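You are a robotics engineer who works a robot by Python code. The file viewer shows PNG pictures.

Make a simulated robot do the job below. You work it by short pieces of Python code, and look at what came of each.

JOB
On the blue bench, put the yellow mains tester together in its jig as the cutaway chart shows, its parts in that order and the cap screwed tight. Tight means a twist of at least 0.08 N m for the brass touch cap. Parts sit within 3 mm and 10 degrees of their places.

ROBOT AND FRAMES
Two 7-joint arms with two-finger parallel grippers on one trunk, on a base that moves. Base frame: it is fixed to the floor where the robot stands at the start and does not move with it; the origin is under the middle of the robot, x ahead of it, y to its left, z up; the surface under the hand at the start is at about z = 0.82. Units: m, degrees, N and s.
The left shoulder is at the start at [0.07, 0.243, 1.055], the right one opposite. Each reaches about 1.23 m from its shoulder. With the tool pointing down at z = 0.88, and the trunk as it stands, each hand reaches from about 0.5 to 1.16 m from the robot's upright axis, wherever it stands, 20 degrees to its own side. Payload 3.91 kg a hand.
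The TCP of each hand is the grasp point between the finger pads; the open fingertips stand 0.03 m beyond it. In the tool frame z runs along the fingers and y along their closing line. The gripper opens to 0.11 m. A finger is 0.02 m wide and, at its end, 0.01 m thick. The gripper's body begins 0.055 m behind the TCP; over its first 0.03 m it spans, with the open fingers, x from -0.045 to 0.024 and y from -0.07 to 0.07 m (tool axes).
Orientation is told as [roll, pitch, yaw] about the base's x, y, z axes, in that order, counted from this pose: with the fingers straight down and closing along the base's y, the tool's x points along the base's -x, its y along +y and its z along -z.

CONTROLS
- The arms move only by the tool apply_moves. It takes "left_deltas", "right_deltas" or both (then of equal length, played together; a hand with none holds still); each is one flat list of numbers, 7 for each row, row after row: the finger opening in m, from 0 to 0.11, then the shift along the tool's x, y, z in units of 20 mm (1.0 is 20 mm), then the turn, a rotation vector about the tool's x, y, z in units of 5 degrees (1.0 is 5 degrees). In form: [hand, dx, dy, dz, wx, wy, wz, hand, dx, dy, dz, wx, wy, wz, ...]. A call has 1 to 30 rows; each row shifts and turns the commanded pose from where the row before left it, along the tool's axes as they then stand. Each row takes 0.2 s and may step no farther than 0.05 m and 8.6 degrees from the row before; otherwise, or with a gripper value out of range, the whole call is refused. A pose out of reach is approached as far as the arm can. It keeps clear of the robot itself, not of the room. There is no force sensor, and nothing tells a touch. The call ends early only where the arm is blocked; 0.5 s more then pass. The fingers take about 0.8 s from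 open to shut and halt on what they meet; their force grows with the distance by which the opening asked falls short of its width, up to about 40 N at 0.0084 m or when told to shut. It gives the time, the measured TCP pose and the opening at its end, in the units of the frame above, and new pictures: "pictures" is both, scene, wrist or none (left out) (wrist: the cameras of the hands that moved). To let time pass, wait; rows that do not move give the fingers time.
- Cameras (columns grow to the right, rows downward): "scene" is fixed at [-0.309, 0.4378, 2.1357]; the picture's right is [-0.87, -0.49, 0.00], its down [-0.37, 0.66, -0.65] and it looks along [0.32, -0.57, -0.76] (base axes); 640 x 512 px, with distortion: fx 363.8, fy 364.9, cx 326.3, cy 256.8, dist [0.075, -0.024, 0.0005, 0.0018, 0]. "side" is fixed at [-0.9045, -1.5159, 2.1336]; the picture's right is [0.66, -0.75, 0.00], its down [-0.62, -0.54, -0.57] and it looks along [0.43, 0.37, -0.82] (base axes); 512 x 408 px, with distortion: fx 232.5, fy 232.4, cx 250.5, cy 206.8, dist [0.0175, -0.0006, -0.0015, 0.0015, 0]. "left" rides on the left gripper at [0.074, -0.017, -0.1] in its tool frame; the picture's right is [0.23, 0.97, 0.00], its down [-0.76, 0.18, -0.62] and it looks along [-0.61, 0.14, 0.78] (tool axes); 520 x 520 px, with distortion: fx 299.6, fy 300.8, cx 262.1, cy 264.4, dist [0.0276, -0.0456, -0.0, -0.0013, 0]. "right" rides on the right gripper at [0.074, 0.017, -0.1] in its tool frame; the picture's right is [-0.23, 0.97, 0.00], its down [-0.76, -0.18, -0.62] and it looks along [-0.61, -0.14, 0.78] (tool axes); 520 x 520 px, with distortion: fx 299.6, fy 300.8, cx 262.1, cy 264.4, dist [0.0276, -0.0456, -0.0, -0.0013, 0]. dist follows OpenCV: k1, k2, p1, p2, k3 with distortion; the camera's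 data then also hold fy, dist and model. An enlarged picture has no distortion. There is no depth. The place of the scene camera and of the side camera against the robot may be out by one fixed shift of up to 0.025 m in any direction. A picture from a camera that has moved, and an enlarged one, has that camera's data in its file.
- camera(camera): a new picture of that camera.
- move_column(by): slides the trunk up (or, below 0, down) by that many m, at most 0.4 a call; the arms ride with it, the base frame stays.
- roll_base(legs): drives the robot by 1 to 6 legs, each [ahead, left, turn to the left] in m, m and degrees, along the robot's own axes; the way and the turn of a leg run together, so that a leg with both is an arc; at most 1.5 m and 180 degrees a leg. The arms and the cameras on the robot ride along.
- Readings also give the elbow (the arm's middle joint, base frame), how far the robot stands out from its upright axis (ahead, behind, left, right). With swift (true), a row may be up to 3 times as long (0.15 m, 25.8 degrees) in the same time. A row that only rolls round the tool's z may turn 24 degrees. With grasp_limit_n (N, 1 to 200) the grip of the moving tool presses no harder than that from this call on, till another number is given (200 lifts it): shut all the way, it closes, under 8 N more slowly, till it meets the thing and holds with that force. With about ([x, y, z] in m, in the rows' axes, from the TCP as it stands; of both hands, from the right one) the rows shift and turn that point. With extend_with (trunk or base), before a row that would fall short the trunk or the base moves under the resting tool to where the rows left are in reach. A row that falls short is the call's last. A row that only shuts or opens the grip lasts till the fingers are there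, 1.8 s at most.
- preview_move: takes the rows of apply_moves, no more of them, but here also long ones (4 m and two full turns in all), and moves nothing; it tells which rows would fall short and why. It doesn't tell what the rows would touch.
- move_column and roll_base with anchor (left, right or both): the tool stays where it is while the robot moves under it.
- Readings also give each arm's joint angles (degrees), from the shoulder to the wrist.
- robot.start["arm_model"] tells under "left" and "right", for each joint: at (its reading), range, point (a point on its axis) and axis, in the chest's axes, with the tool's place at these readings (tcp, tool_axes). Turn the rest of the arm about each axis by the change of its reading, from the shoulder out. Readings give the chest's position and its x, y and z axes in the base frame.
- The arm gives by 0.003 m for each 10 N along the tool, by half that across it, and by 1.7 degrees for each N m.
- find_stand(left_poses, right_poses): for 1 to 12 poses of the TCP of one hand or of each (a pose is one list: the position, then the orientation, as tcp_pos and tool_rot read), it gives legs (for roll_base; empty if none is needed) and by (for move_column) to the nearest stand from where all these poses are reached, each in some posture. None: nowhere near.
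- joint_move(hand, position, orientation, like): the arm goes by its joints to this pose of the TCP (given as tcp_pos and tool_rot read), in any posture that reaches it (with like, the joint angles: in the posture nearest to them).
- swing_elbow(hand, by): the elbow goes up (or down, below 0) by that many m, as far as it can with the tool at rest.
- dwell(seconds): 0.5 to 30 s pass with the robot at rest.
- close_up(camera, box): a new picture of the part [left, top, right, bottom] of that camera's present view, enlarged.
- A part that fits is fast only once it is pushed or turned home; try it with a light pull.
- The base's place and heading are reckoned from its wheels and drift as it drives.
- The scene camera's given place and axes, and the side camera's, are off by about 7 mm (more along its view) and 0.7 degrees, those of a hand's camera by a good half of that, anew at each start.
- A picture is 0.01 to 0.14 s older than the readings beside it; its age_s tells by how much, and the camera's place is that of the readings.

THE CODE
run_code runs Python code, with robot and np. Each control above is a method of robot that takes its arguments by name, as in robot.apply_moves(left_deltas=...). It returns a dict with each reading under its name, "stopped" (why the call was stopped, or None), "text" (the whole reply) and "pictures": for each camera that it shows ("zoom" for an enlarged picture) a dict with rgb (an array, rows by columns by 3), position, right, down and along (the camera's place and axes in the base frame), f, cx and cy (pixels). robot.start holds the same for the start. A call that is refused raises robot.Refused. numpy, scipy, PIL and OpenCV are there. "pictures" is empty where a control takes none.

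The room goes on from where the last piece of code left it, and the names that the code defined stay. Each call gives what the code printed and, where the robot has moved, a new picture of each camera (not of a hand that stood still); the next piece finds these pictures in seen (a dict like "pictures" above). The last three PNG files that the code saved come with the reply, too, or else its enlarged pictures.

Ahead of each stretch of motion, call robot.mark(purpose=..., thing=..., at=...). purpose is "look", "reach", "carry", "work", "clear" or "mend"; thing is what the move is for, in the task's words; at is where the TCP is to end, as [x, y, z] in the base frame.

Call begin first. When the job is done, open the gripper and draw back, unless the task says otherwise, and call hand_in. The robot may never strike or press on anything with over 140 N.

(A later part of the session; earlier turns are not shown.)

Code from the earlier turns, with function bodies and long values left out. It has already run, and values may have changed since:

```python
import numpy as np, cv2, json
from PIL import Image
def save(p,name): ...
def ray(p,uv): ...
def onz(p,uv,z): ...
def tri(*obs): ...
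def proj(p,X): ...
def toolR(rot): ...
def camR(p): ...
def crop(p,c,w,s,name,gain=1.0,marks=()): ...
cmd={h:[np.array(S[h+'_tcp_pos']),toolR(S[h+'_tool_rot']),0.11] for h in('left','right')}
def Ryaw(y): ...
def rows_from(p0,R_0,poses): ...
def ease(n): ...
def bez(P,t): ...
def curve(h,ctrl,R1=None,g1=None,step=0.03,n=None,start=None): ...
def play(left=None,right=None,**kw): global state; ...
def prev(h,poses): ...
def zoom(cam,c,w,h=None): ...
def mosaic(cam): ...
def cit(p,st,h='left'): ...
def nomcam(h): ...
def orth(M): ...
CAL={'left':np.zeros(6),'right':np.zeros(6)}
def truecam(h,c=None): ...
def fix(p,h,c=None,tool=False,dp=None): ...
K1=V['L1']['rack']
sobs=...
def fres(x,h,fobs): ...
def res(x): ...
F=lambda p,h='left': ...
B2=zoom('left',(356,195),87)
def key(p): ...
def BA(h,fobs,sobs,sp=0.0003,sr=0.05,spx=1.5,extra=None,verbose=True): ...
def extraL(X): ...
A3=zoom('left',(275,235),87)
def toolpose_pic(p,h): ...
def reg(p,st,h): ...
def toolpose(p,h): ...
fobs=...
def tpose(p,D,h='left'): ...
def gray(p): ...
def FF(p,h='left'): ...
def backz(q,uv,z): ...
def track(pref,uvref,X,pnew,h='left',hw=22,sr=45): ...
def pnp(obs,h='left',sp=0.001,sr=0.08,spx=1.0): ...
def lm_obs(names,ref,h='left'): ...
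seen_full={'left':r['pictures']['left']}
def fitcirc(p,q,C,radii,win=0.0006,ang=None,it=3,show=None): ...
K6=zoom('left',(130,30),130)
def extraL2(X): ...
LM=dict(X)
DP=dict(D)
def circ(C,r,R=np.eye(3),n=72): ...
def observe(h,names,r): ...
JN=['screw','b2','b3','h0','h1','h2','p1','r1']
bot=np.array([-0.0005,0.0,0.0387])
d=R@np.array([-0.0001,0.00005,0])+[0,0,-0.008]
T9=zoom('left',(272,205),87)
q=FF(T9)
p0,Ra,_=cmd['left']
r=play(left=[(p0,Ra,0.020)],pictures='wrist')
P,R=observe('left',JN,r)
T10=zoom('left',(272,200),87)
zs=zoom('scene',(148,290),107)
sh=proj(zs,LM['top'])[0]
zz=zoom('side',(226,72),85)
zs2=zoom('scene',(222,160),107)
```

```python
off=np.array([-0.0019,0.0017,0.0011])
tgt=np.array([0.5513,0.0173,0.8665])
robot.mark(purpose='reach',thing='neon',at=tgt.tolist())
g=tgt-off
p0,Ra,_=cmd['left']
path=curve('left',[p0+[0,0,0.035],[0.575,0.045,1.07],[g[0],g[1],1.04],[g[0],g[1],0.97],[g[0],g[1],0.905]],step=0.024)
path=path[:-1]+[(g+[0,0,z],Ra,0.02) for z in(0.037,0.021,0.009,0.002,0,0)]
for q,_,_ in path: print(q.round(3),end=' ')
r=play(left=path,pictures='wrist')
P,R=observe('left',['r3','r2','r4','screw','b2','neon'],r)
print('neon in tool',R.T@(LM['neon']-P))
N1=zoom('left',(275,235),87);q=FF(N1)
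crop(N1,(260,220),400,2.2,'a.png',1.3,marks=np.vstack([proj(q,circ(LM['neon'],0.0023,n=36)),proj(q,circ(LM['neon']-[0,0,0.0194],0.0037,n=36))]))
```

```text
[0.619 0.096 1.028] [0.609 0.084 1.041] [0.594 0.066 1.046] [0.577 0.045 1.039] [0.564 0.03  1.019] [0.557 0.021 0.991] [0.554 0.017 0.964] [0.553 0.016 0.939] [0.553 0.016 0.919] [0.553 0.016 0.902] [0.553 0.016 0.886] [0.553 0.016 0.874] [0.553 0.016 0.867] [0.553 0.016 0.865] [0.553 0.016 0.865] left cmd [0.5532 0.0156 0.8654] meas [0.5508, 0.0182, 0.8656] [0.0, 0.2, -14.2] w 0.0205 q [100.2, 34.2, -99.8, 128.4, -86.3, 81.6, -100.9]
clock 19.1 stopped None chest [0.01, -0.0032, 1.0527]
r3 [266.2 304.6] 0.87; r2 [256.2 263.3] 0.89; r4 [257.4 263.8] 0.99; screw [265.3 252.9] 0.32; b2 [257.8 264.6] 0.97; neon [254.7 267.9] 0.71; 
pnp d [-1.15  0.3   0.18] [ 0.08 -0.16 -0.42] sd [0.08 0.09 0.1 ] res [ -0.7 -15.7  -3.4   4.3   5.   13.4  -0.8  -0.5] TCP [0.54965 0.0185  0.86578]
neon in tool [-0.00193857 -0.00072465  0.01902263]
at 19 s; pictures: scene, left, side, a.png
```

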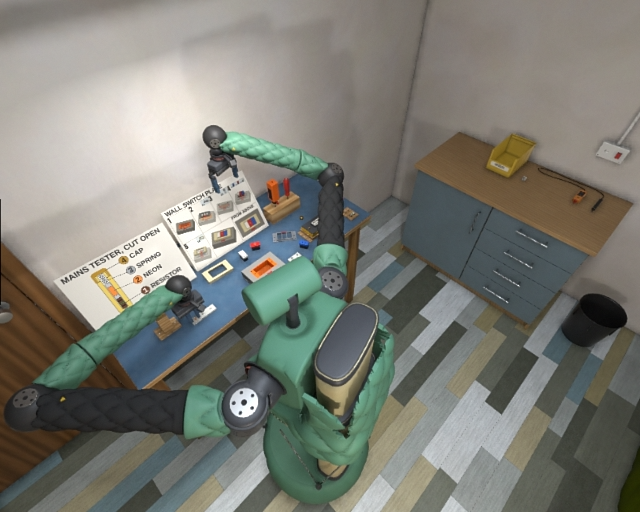

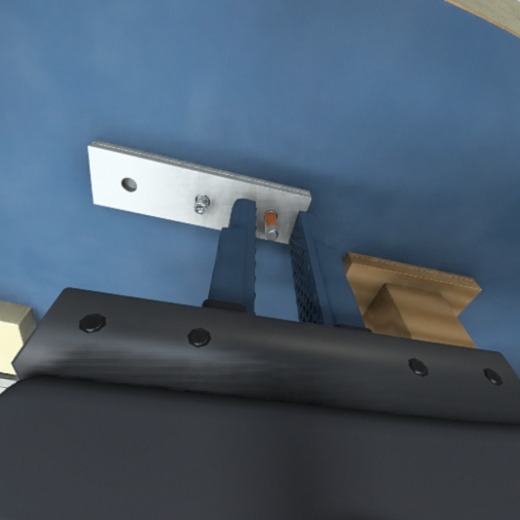

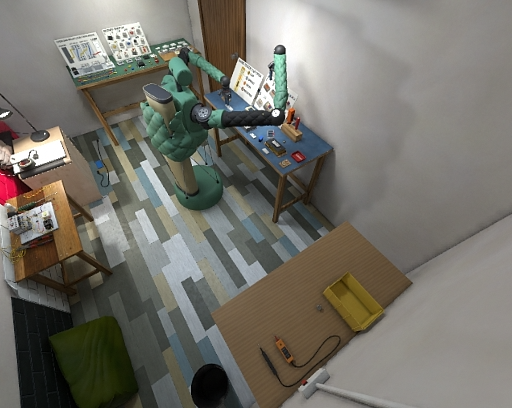

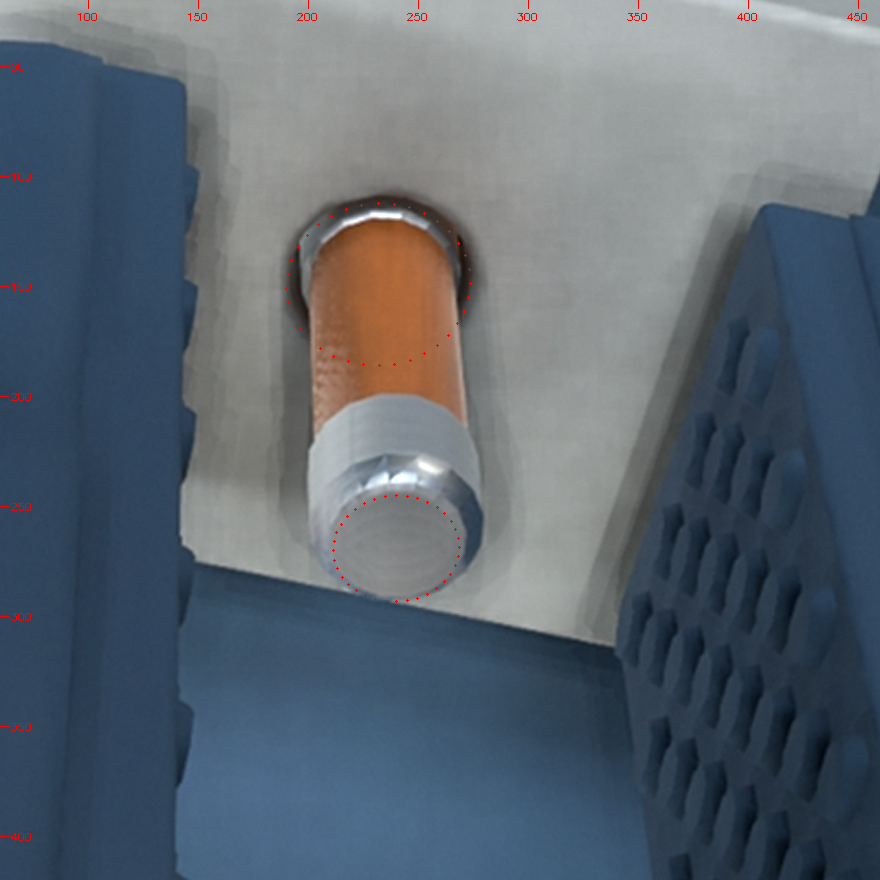

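```python
DP.pop(key(N1))
Z={k:zoom('left',proj(FF(seen_full['left']),LM[k])[0],87) for k in('r3','r4','r2','b2','b3','neon')}
ims=[crop(Z[k],proj(FF(Z[k]),LM[k])[0],100,4,None,1.3,marks=proj(FF(Z[k]),LM[k])) for k in Z]
Image.fromarray(np.vstack([np.hstack(ims[:3]),np.hstack(ims[3:])])).save('a.png')
for k in Z: print(k,proj(FF(Z[k]),LM[k])[0].round(1))
```

```text
r3 [265.6 267. ]
r4 [259.7 259.4]
r2 [258.8 258.9]
b2 [260.2 260.4]
b3 [290.6 259.7]
neon [258.8 261.5]
at 19 s; pictures: a.png
```

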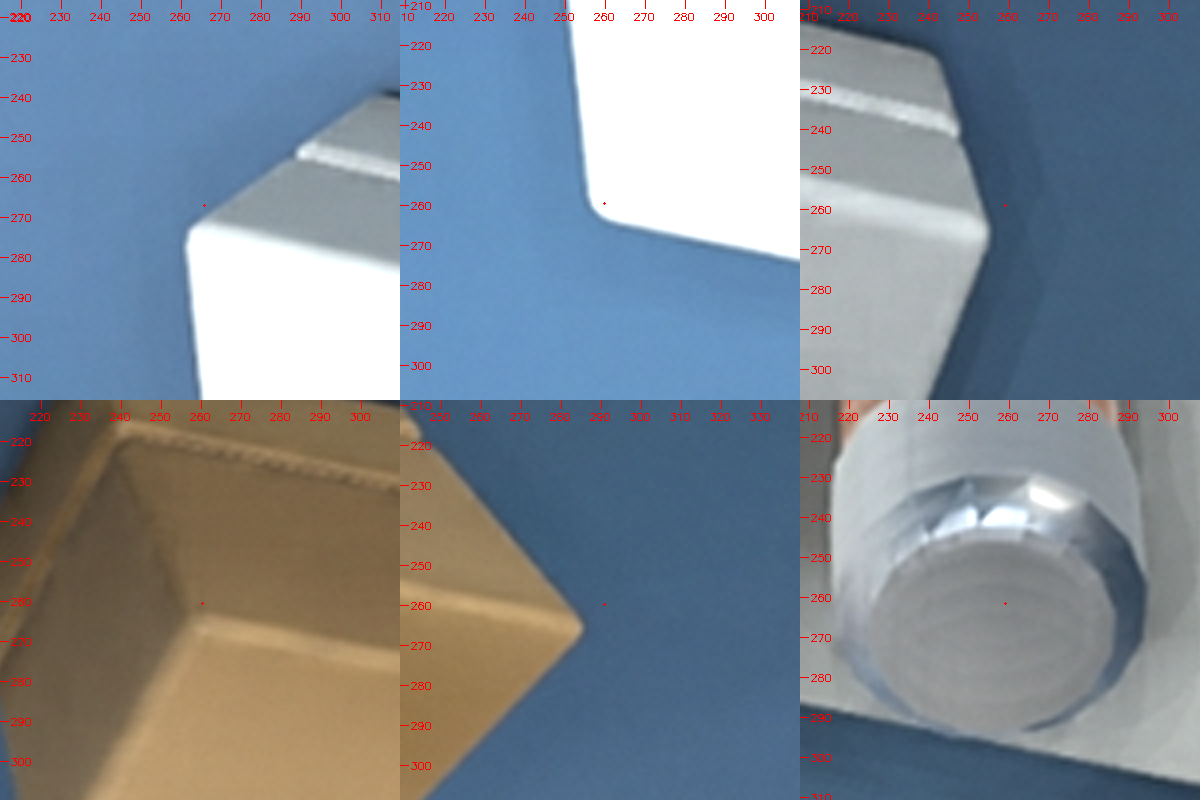

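```python
for k,uv in dict(r3=(261.5,272),r4=(256,263),r2=(256,265.5),b2=(257.8,264.6),b3=(286.5,265.5),neon=(256,269)).items(): sobs[k].append((Z[k],uv))
# also the close view of the tester after release
for k,uv in dict(h0=(178.5,54),h1=(272.5,27),h2=(340,93.5),h3=(156.5,143)).items(): sobs[k].append((T10,uv))
o10=[o_ for o_ in []]
c,X,D,s=BA('left',fobs,sobs,sp=0.0007,sr=0.08,spx=1.2,extra=extraL2)
P,R=tpose(N1,D);print(P,'neon in tool',R.T@(X['neon']-P))
P3,R3=tpose(A3,D);print('res in tool',R3.T@(X['res']-P3))
P3,R3=tpose(T10,D);print('top in tool',R3.T@(X['top']-P3))
```

```text
cal [ 0.23 -7.78 -3.33] [-0.51  0.33 -0.09] sd [0.33 0.26 0.3 ] [0.08 0.12 0.08] [0.0094 0.0008 0.0042 0.03  ] cost 84.6 dof 146
p1 [0.5968 0.0875 0.9229] [0.4 0.3 0.7]
p2 [0.6065 0.1251 0.9229] [0.4 0.4 0.7]
p3 [0.6445 0.115  0.9229] [0.5 0.4 0.7]
p4 [0.6344 0.0773 0.9229] [0.5 0.4 0.7]
top [0.6207 0.1012 0.9844] [0.4 0.3 0.6]
r1 [0.5706 0.0307 0.8277] [0.5 0.4 0.7]
r2 [0.5418 0.0383 0.8277] [0.4 0.4 0.7]
neon [0.5515 0.0172 0.847 ] [0.4 0.3 0.7]
r3 [ 0.5139 -0.0659  0.8277] [0.4 0.4 0.7]
r4 [ 0.5427 -0.0736  0.8277] [0.5 0.4 0.7]
res [ 0.5328 -0.0524  0.839 ] [0.5 0.4 1. ]
screw [0.612  0.0685 0.8325] [0.5 0.4 0.7]
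b1 [0.636  0.0508 0.8307] [0.6 0.4 0.7]
b2 [0.5822 0.0651 0.8307] [0.5 0.4 0.7]
b3 [0.6052 0.1519 0.8307] [0.5 0.5 0.7]
spr [ 0.542  -0.0175  0.8359] [0.5 0.4 0.8]
h0 [0.6131 0.0936 0.9233] [0.4 0.3 0.7]
h1 [0.6103 0.1041 0.9233] [0.4 0.4 0.7]
h2 [0.6179 0.1117 0.9233] [0.5 0.4 0.7]
h3 [0.6235 0.0908 0.9233] [0.5 0.3 0.7]
bot [0.6205 0.1012 0.9298] [0.5 0.4 0.7]
(np.float64(0.4548), np.float64(-0.0498), np.float64(1.0265)) [-0.11  0.14  0.35] [-0.033  0.03  -0.005]
(np.float64(0.4565), np.float64(-0.0504), np.float64(0.9623)) [ 0.24 -0.32 -0.04] [ 0.022 -0.016 -0.018]
(np.float64(0.4741), np.float64(-0.0173), np.float64(1.1821)) [-0.06 -0.   -0.15] [-0.03  -0.034  0.024]
(np.float64(0.4752), np.float64(0.0192), np.float64(0.966)) [-0.18  0.07 -0.21] [ 0.006 -0.023  0.048]
(np.float64(0.5444), np.float64(0.1028), np.float64(1.1154)) [-0.16  0.56 -0.03] [ 0.011  0.011 -0.   ]
(np.float64(0.5475), np.float64(0.1028), np.float64(1.1576)) [ 0.91 -0.54  0.21] [-0.004  0.009 -0.058]
(np.float64(0.552), np.float64(0.1257), np.float64(1.3626)) [-0.66  0.1  -0.13] [0.023 0.052 0.001]
[ 1.2 -0.6  0.1 -0.8 -0.8  0.8  0.8  0.1  1.8 -3.  -0.9  0.6  0.3  0.3
 -0.5  0.4  0.  -0.4 -0.1 -0.1 -1.3 -0.6  1.  -0.4 -0.6  0.6 -0.5 -0.4
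  0.   3. ]
[0.55062189 0.01826561 0.86538548] neon in tool [-0.00116711 -0.00085181  0.01836812]
res in tool [-0.00046746 -0.00156562  0.0231341 ]
top in tool [-9.77630463e-04  9.63283710e-05  3.12912902e-02]
at 19 s; pictures: none, as the robot has not moved
```

```python
CAL['left']=c.copy();LM=dict(X);DP=dict(D)
d=R@np.array([-0.0007,-0.00085,0])
p0,Ra,_=cmd['left']
r=play(left=[(p0+d,Ra,0.013),(p0+d,Ra,0.013),(p0+d,Ra,0.0)],pictures='wrist',grasp_limit_n=8)
P,R=observe('left',['r3','r2','r4','b2','b3'],r)
nt=R.T@(LM['neon']-P);print('neon in tool',nt)
N2=zoom('left',(275,235),87);q=FF(N2)
crop(N2,(260,200),260,3.3,'a.png',1.5,marks=np.vstack([proj(q,circ(LM['neon'],0.0023,n=36)),proj(q,circ(LM['neon']-[0,0,0.0193],0.0037,n=36))]))
```

```text
left cmd [0.5537 0.0146 0.8654] meas [0.5506, 0.0163, 0.8668] [0.1, 0.2, -14.2] w 0.0051 q [100.2, 34.0, -99.6, 128.2, -86.1, 81.7, -100.9]
clock 20.4 stopped None chest [0.0101, -0.0032, 1.0528]
r3 [253.6 263.5] 1.0; r2 [254.7 256.8] 0.99; r4 [250.9 260.3] 1.0; b2 [260.2 262.3] 0.99; b3 [298.  262.9] 0.99; 
pnp d [ 0.49  0.42 -0.62] [-0.03 -0.01  0.02] sd [0.07 0.08 0.08] res [-0.1 -0.4  0.3 -0.8  0.3  0.9 -0.4  0.6 -0.1 -0.1] TCP [0.55109 0.01672 0.86618]
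neon in tool [-0.00037025  0.00052719  0.01916248]
at 20 s; pictures: scene, left, side, a.png
```

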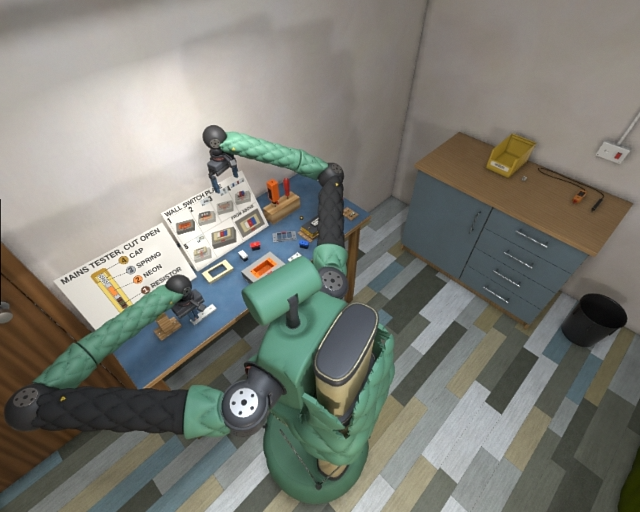

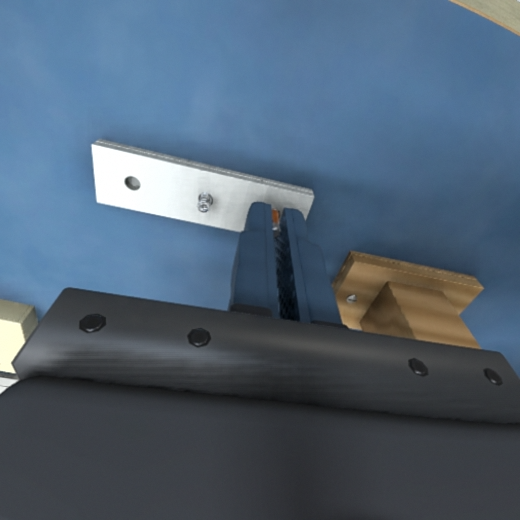

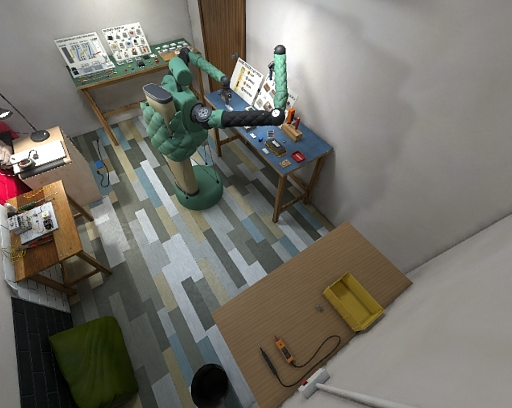

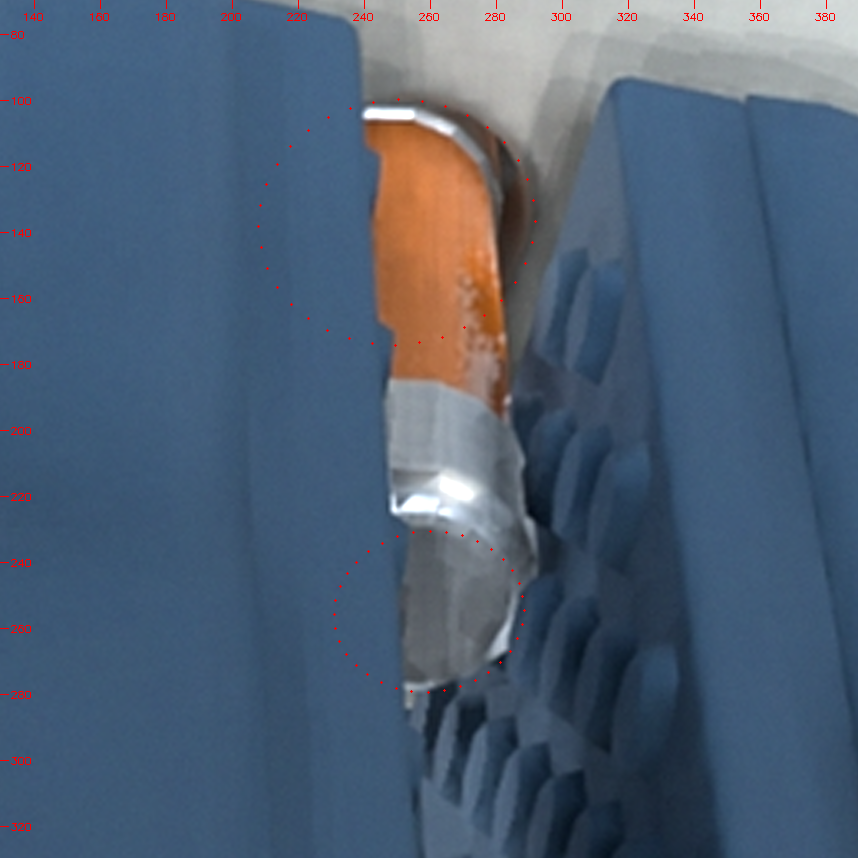

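```python
Pg,Rg=P.copy(),R.copy()
robot.mark(purpose='carry',thing='neon',at=[0.620,0.1013,1.0165])
bot=np.array([-0.0003,0.0,0.0427])
def carry_to_mouth(bot,hover,off):
    p0,Ra,g=cmd['left']
    G=LM['top']+[0,0,hover]-Ra@bot-off
    up=[(p0+[0,0,0.004],Ra,0.0),(p0+[0,0,0.014],Ra,0.0),(p0+[0,0,0.032],Ra,0.0)]
    path=up+curve('left',[[p0[0],p0[1],1.0],[p0[0],p0[1],G[2]+0.06],[G[0],G[1],G[2]+0.06],G+[0,0,0.012]],step=0.026,start=up[-1])
    path+=[(G+[0,0,z],Ra,0.0) for z in(0.004,0.0,0.0)]
    for q,_,_ in path: print(q.round(3),end=' ')
    return path
r=play(left=carry_to_mouth(bot,0.004,np.array([-0.0015,0.0023,0.0011])),pictures='wrist')
P,R=observe('left',JN,r)
print('mouth in tool',R.T@(LM['top']-P),'bottom',bot)
N3=zoom('left',(272,205),87);q=FF(N3);qt=fix(N3,'left',tool=True)
crop(N3,(260,330),300,3,'b.png',1.4,marks=np.vstack([proj(q,circ(LM['top'],0.00368,n=36)),proj(q,circ(LM['top'],0.0065,n=36)),proj(qt,circ(bot-[0,0,0.0008],0.0031,n=60)),proj(qt,circ([-0.0003,0,0.01916],0.0023,n=36))]))
```

```text
[0.554 0.015 0.869] [0.554 0.015 0.879] [0.554 0.015 0.897] [0.554 0.015 0.913] [0.554 0.015 0.935] [0.555 0.016 0.962] [0.557 0.019 0.993] [0.563 0.027 1.024] [0.574 0.04  1.052] [0.591 0.06  1.068] [0.608 0.081 1.069] [0.619 0.095 1.057] [0.622 0.099 1.042] [0.622 0.099 1.034] [0.622 0.099 1.03 ] [0.622 0.099 1.03 ] left cmd [0.6219 0.099  1.03  ] meas [0.6201, 0.1005, 1.0312] [0.1, 0.3, -14.2] w 0.0053 q [109.1, 42.7, -91.7, 120.3, -72.5, 92.6, -116.3]
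clock 23.8 stopped None chest [0.0095, -0.0015, 1.0544]
screw [251.7 261.2] 0.99; b2 [254.4 268.6] 0.99; b3 [256.9 267.1] 0.99; h0 [251.  265.3] 1.0; h1 [251.2 263. ] 0.99; h2 [250.6 262.3] 0.99; p1 [250.9 265.7] 0.98; r1 [258.9 270.6] 1.0; 
pnp d [-0.1   1.15 -0.91] [-0.1   0.03 -0.03] sd [0.19 0.12 0.36] res [ 0.1 -0.1  0.  -0.9 -1.   0.6  0.3  0.2  0.3 -0.2 -0.5 -0.6  1.   0.7
 -0.7  0.2] TCP [0.62    0.10165 1.03029]
mouth in tool [-0.00107376 -0.00030584  0.04591651] bottom [-0.0003  0.      0.0427]
at 24 s; pictures: scene, left, side, b.png
```

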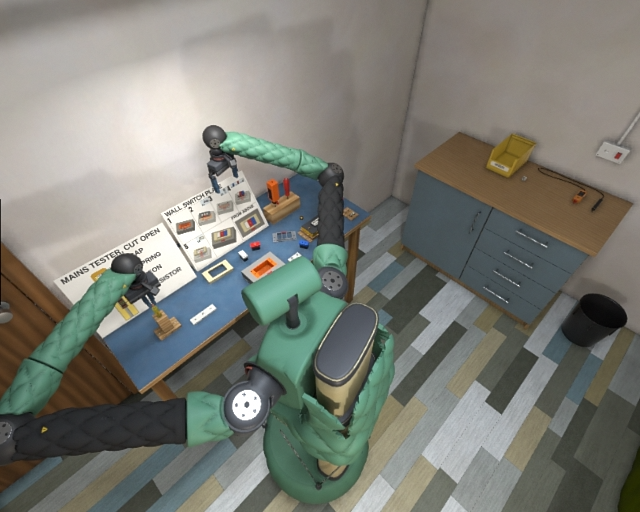

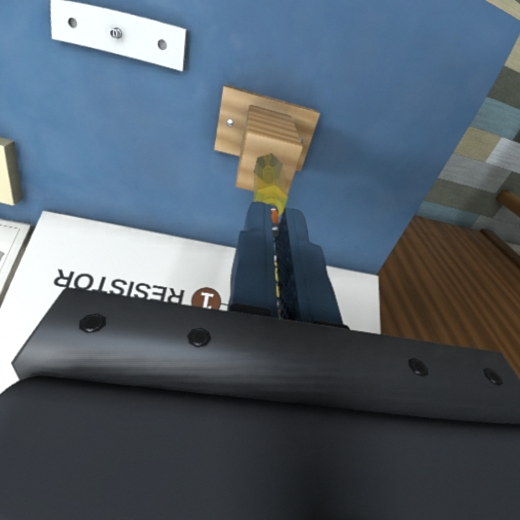

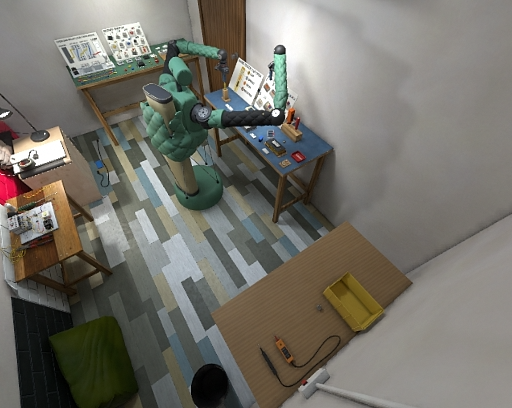

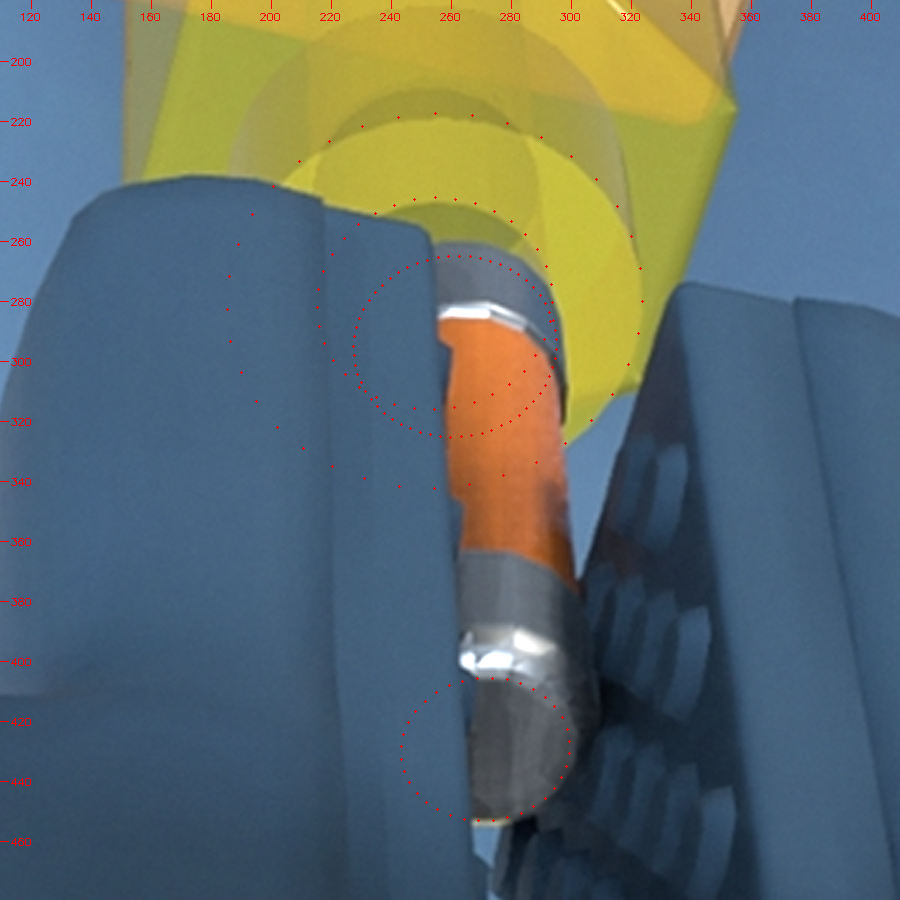

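```python
bot=np.array([-0.00025,0.00005,0.0433])
want=LM['top']+[0,0,0.001]-R@bot
print((want-P)*1e3)
p0,Ra,_=cmd['left'];G=p0+want-P
r=play(left=[(G,Ra,0.0),(G,Ra,0.0)],pictures='wrist')
P,R=observe('left',JN,r)
print('mouth in tool',R.T@(LM['top']-P),'bottom',bot)
N4=zoom('left',(272,205),87);q=FF(N4)
crop(N4,(260,290),200,4,'b.png',1.4,marks=np.vstack([proj(q,circ(LM['top'],0.00368,n=36)),proj(q,circ(LM['top'],0.0065,n=36))]))
```

```text
[ 0.69798871 -0.540906   -1.62136398]
left cmd [0.6226 0.0984 1.0284] meas [0.6201, 0.1009, 1.0286] [0.1, 0.3, -14.2] w 0.0053 q [109.0, 42.6, -91.8, 120.3, -72.7, 92.5, -116.3]
clock 24.6 stopped None chest [0.0094, -0.0016, 1.0544]
screw [263.1 262.2] 0.99; b2 [266.8 263.1] 0.99; b3 [265.5 261.7] 0.99; h0 [265.7 256.8] 1.0; h1 [260.5 260.2] 0.98; h2 [266.6 259.9] 0.99; p1 [265.8 255.8] 0.98; r1 [269.3 264.3] 1.0; 
pnp d [ 0.12 -0.21 -0.06] [-0.12  0.02 -0.02] sd [0.19 0.12 0.36] res [ 0.2  0.1 -0.3 -1.  -0.6  0.6  0.4  0.1  0.4 -0.4 -0.7 -0.5  1.   0.8
 -0.8  0.2] TCP [0.62022 0.10069 1.02854]
mouth in tool [-0.00060876  0.00059834  0.04416991] bottom [-2.50e-04  5.00e-05  4.33e-02]
at 25 s; pictures: scene, side, b.png
```

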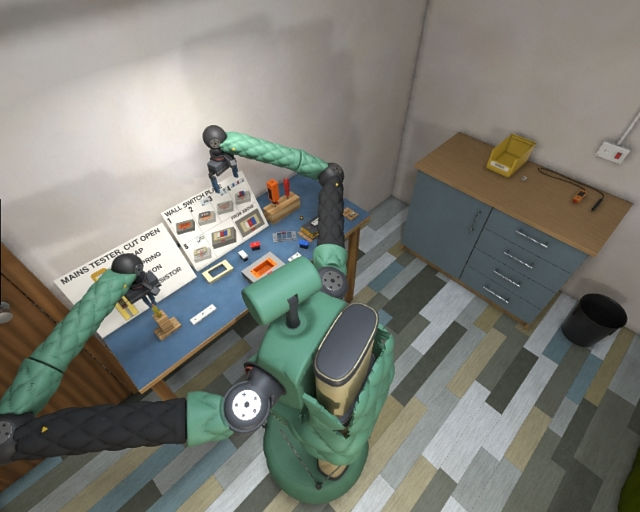

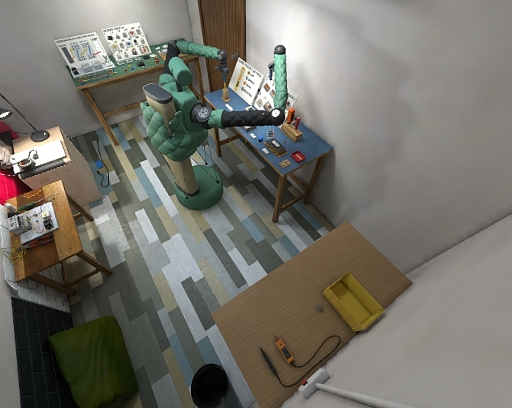

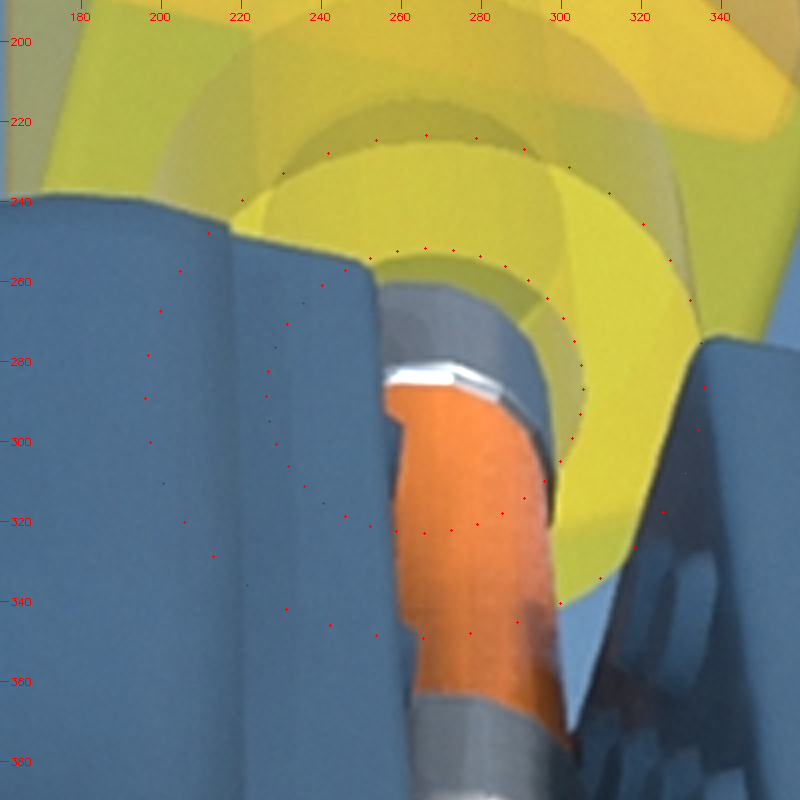

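```python
d=R@np.array([-0.00042,0.0004,0]);d[2]=0
p0,Ra,_=cmd['left'];G=p0+d
r=play(left=[(G+[0,0,z],Ra,0.0) for z in(-0.0003,-0.0018,-0.005,-0.009,-0.012)],pictures='wrist')
P,R=observe('left',JN,r)
print('mouth in tool',R.T@(LM['top']-P),'bottom',bot)
N5=zoom('left',(272,205),87);q=FF(N5)
crop(N5,(260,330),280,3,'b.png',1.4,marks=np.vstack([proj(q,circ(LM['top'],0.00368,n=36)),proj(q,circ(LM['top'],0.0065,n=36))]))
```

```text
left cmd [0.6231 0.0987 1.0164] meas [0.62, 0.1012, 1.018] [0.1, 0.3, -14.2] w 0.0053 q [108.1, 42.7, -92.1, 120.6, -73.7, 92.0, -116.2]
clock 26.0 stopped None chest [0.0094, -0.0016, 1.0544]
screw [263.2 257.7] 0.99; b2 [264.6 256.3] 0.99; b3 [266.7 254.6] 0.99; h0 [265.1 255. ] 1.0; h1 [264.2 251.2] 0.99; h2 [267.3 253. ] 0.99; p1 [261.7 254.2] 0.97; r1 [263.3 260.1] 1.0; 
pnp d [ 0.96 -0.37 -0.95] [-0.09  0.01 -0.03] sd [0.18 0.11 0.33] res [ 0.2 -0.2 -0.1 -1.  -0.6  0.6  0.2 -0.1  0.2 -0.2 -0.9 -0.3  1.2  0.7
 -0.5  0.4] TCP [0.62096 0.10083 1.01705]
mouth in tool [0.00016485 0.00029583 0.03268301] bottom [-2.50e-04  5.00e-05  4.33e-02]
at 26 s; pictures: scene, left, side, b.png
```

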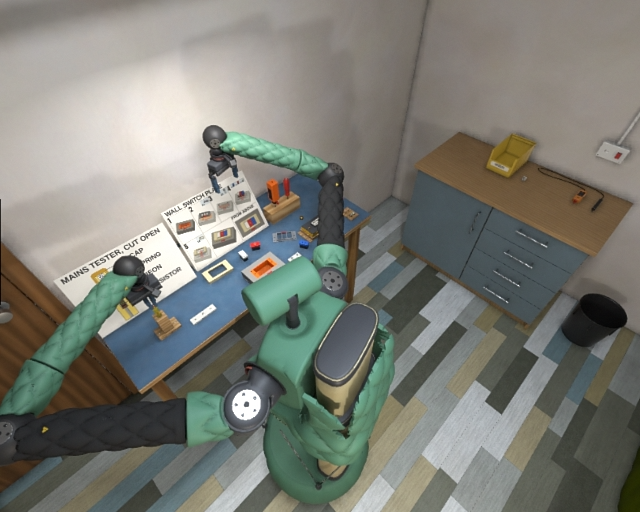

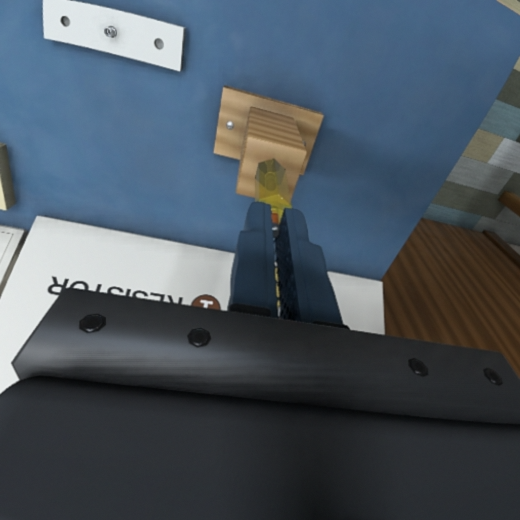

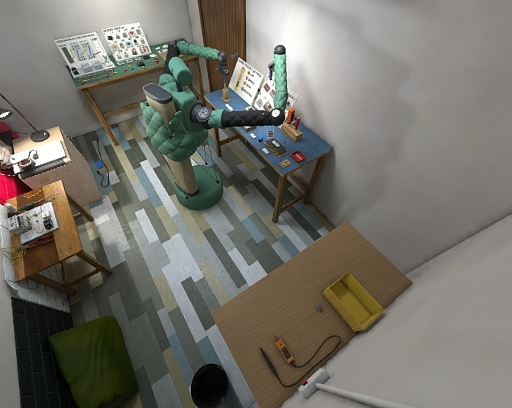

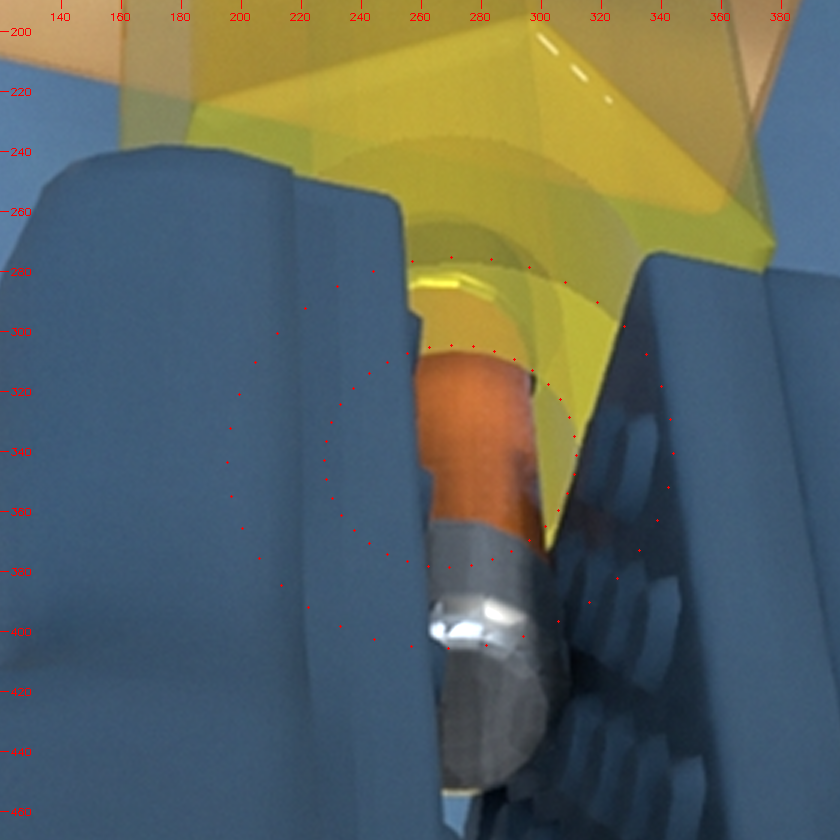

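```python
robot.mark(purpose='clear',thing='neon',at=[0.620,0.101,1.045])
p0,Ra,_=cmd['left']
r=play(left=[(p0,Ra,0.020)],pictures='wrist')
P,R=observe('left',JN,r)
N6=zoom('left',(272,200),87);q=FF(N6)
mk=np.vstack([proj(q,circ([LM['top'][0],LM['top'][1],z],0.0031,n=36)) for z in(LM['bot'][2]+0.016,LM['bot'][2]+0.040)])
crop(N6,(260,260),420,2.1,'b.png',1.3,marks=mk)
# spring: earlier views
ims=[crop(p,uv,110,4,None,1.2) for p,uv in((K1,(258,268)),(B2,(55,215)),(K6,(265,140)),(zoom('left',proj(FF(seen_full['left']),LM['spr'])[0],87),(260,190)))]
Image.fromarray(np.vstack([np.hstack(ims[:2]),np.hstack(ims[2:])])).save('a.png')
```

```text
left cmd [0.6231 0.0987 1.0164] meas [0.62, 0.1007, 1.0182] [0.0, 0.2, -14.2] w 0.0203 q [108.1, 42.8, -92.0, 120.6, -73.7, 91.9, -116.1]
clock 26.8 stopped None chest [0.0095, -0.0017, 1.0544]
screw [262. 257.] 0.99; b2 [264.1 255.8] 0.99; b3 [266.3 254.3] 0.99; h0 [263.9 254.8] 1.0; h1 [263.2 257. ] 0.99; h2 [266.8 259.6] 0.99; p1 [260.9 254. ] 0.97; r1 [263.5 259.6] 0.99; 
pnp d [ 0.85 -0.22 -1.07] [-0.09  0.03 -0.02] sd [0.18 0.11 0.33] res [ 0.4 -0.1 -0.1 -1.1 -0.7  0.5  0.4  0.   0.6  0.1 -1.4 -0.7  1.2  0.8
 -0.6  0.3] TCP [0.62085 0.10048 1.01713]
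at 27 s; pictures: scene, left, side, b.png, a.png
```

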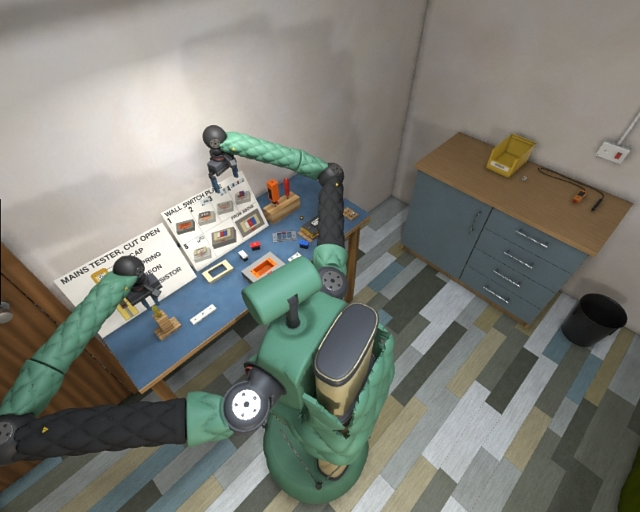

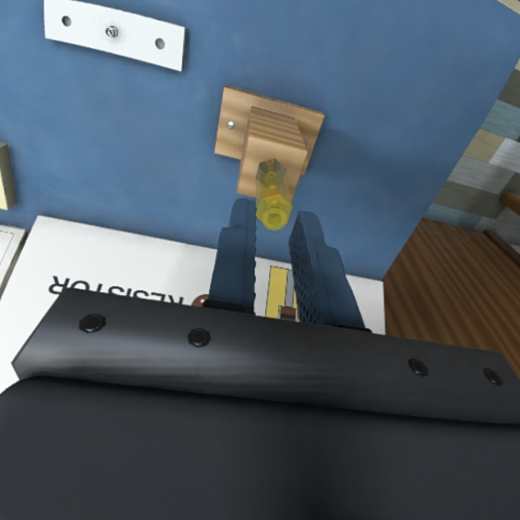

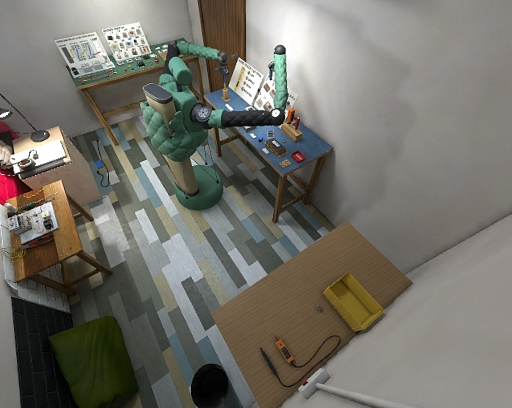

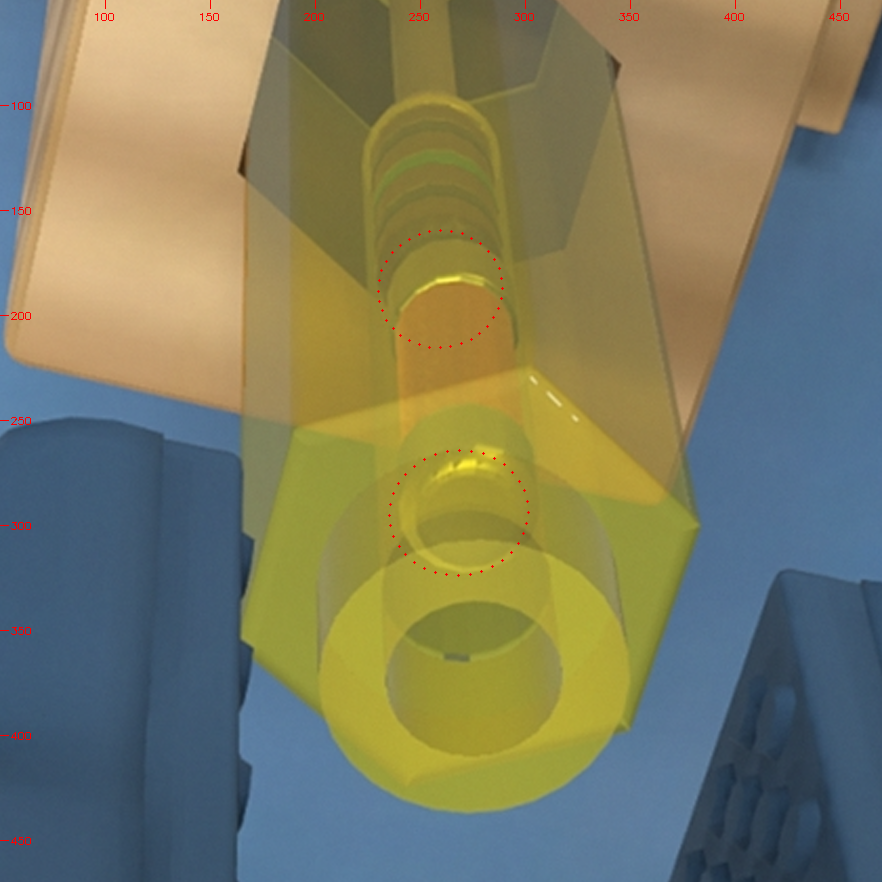

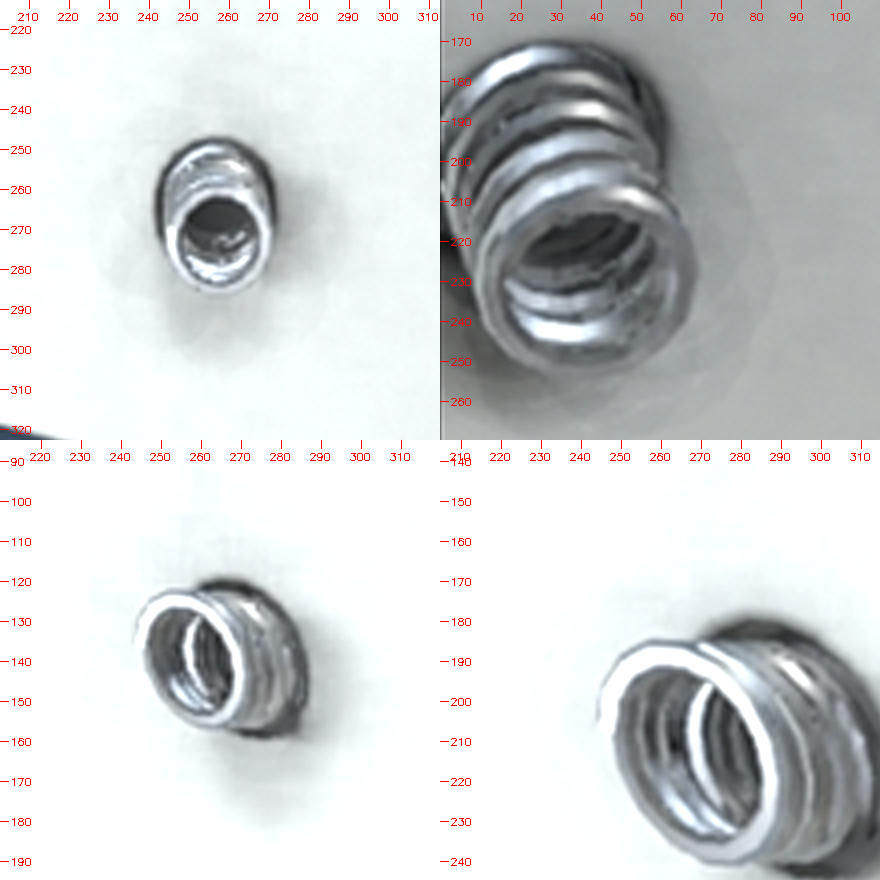

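```python
print(tri((FF(K1),(257.5,273)),(FF(B2),(36,228)),(FF(K6),(257.5,139.5))))
off=np.array([-0.0026,0.0022,0.0006])
tgt=np.array([0.5421,-0.0175,0.8605])
robot.mark(purpose='reach',thing='spring',at=tgt.tolist())
g=tgt-off
p0,Ra,_=cmd['left']
path=curve('left',[p0+[0,0,0.035],[0.572,0.03,1.07],[g[0],g[1],1.03],[g[0],g[1],0.96],g+[0,0,0.037]],step=0.024)
path=path+[(g+[0,0,z],Ra,0.02) for z in(0.021,0.009,0.002,0,0)]
for q,_,_ in path: print(q.round(3),end=' ')
r=play(left=path,pictures='wrist')
reg(r['pictures']['left'],r,'left');seen_full['left']=r['pictures']['left']
o=lm_obs(['r3','r4','r2','b2','screw'],None);P,R=pnp(o)
print('spring in tool',R.T@(LM['spr']-P))
S1=zoom('left',(275,235),87);q=FF(S1)
crop(S1,(260,200),300,3,'a.png',1.2,marks=np.vstack([proj(q,circ(LM['spr'],0.0031,n=36)),proj(q,circ([LM['spr'][0],LM['spr'][1],0.8277],0.0037,n=36))]))
```

```text
(array([ 0.5422, -0.0177,  0.8362]), [0.0002, 0.0002, 0.0002])
[0.62  0.094 1.03 ] [0.611 0.081 1.04 ] [0.597 0.062 1.045] [0.582 0.04  1.042] [0.567 0.017 1.03 ] [ 5.560e-01 -1.000e-03  1.008e+00] [ 0.549 -0.012  0.982] [ 0.546 -0.017  0.955] [ 0.545 -0.019  0.931] [ 0.545 -0.02   0.911] [ 0.545 -0.02   0.897] [ 0.545 -0.02   0.881] [ 0.545 -0.02   0.869] [ 0.545 -0.02   0.862] [ 0.545 -0.02   0.86 ] [ 0.545 -0.02   0.86 ] left cmd [ 0.5447 -0.0197  0.8599] meas [0.5431, -0.0187, 0.8599] [0.0, 0.2, -14.2] w 0.0203 q [99.5, 29.7, -99.8, 127.1, -86.8, 80.9, -97.5]
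clock 30.3 stopped None chest [0.0084, -0.0036, 1.0567]
r3 [267.8 264.4] 0.91; r4 [264.3 259.3] 1.0; r2 [257.2 261.7] 0.97; b2 [255.9 258.2] 0.99; screw [260.9 255.2] 0.98; 
pnp d [-0.57 -0.29  0.53] [-0.03 -0.02 -0.03] sd [0.07 0.08 0.11] res [-0.  -1.2  0.4  1.6  0.1 -0.3  0.2 -0.5 -0.8  0.7] TCP [ 0.54253 -0.01899  0.86043]
spring in tool [0.00078338 0.00132118 0.02450724]
at 30 s; pictures: scene, left, side, a.png
```

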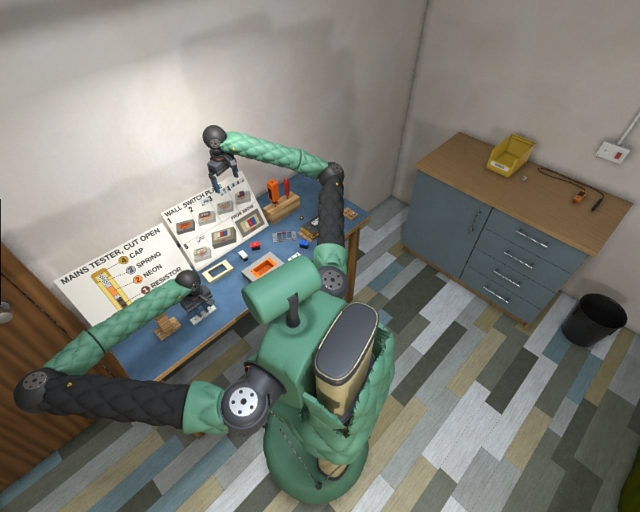

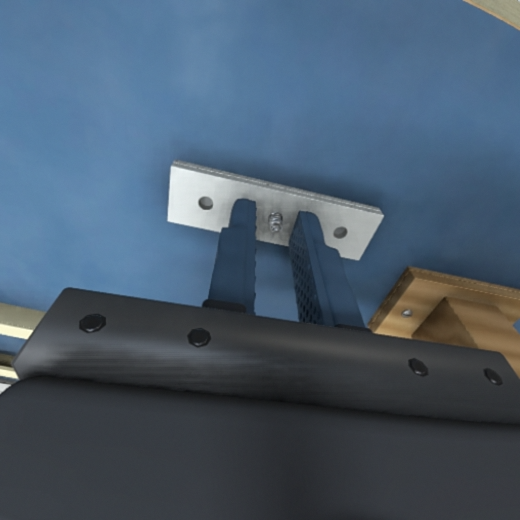

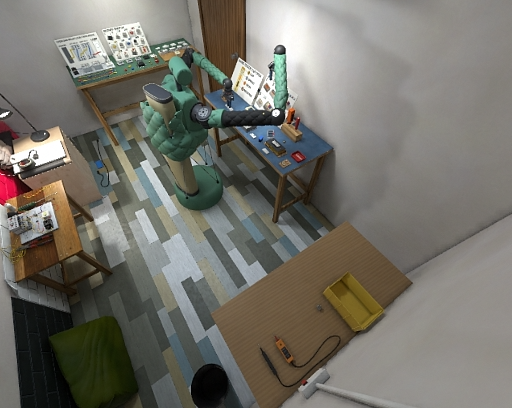

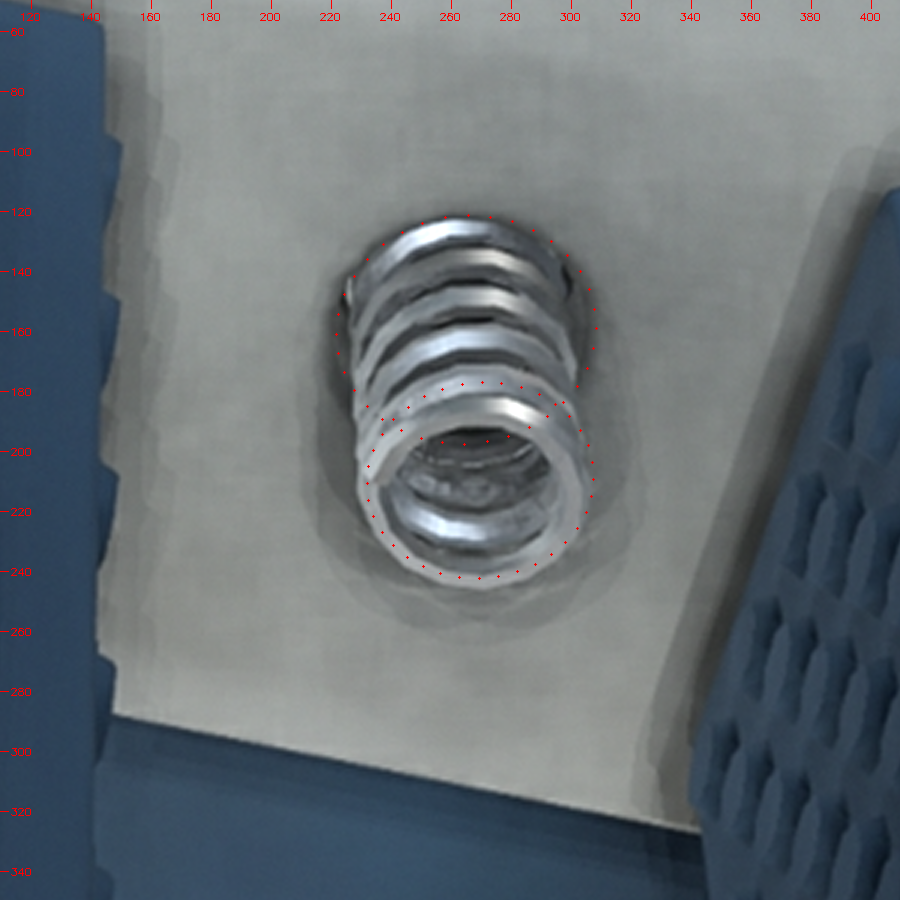

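```python
LM['spr']=onz(q,(267.5,213.5),0.8364);print(LM['spr'],R.T@(LM['spr']-P))
d=R@np.array([0.0006,0.0011,0])
p0,Ra,_=cmd['left']
r=play(left=[(p0+d,Ra,0.013),(p0+d,Ra,0.013),(p0+d,Ra,0.0)],pictures='wrist',grasp_limit_n=8)
P,R=observe('left',['r3','r4','r2','b2','screw'],r)
st=R.T@(LM['spr']-P);print('spring in tool',st)
S2=zoom('left',(275,235),87);q=FF(S2)
crop(S2,(260,200),260,3.3,'a.png',1.5,marks=np.vstack([proj(q,circ(LM['spr'],0.0031,n=36)),proj(q,circ([LM['spr'][0],LM['spr'][1],0.8277],0.0037,n=36))]))
```

```text
[ 0.542054   -0.01770078  0.8364    ] [0.00069828 0.00113655 0.02403136]
left cmd [ 0.5444 -0.0185  0.8599] meas [0.5426, -0.017, 0.861] [-0.1, 0.1, -14.1] w 0.0048 q [99.4, 29.9, -99.7, 127.3, -86.9, 80.8, -97.6]
clock 31.9 stopped None chest [0.0083, -0.0035, 1.0567]
r3 [264.2 275.1] 0.9; r4 [268.1 273.3] 1.0; r2 [265.3 271.4] 0.97; b2 [266.4 272.7] 0.99; screw [266.8 269.8] 0.98; 
pnp d [-0.81 -0.56 -0.79] [-0.02 -0.01 -0.08] sd [0.07 0.08 0.11] res [-0.2 -1.6  0.7  1.6  0.1 -0.   0.3 -0.3 -1.1  0.4] TCP [ 0.54179 -0.01756  0.86021]
spring in tool [-3.51963414e-04 -5.34907495e-06  2.38105652e-02]
at 32 s; pictures: scene, left, side, a.png
```

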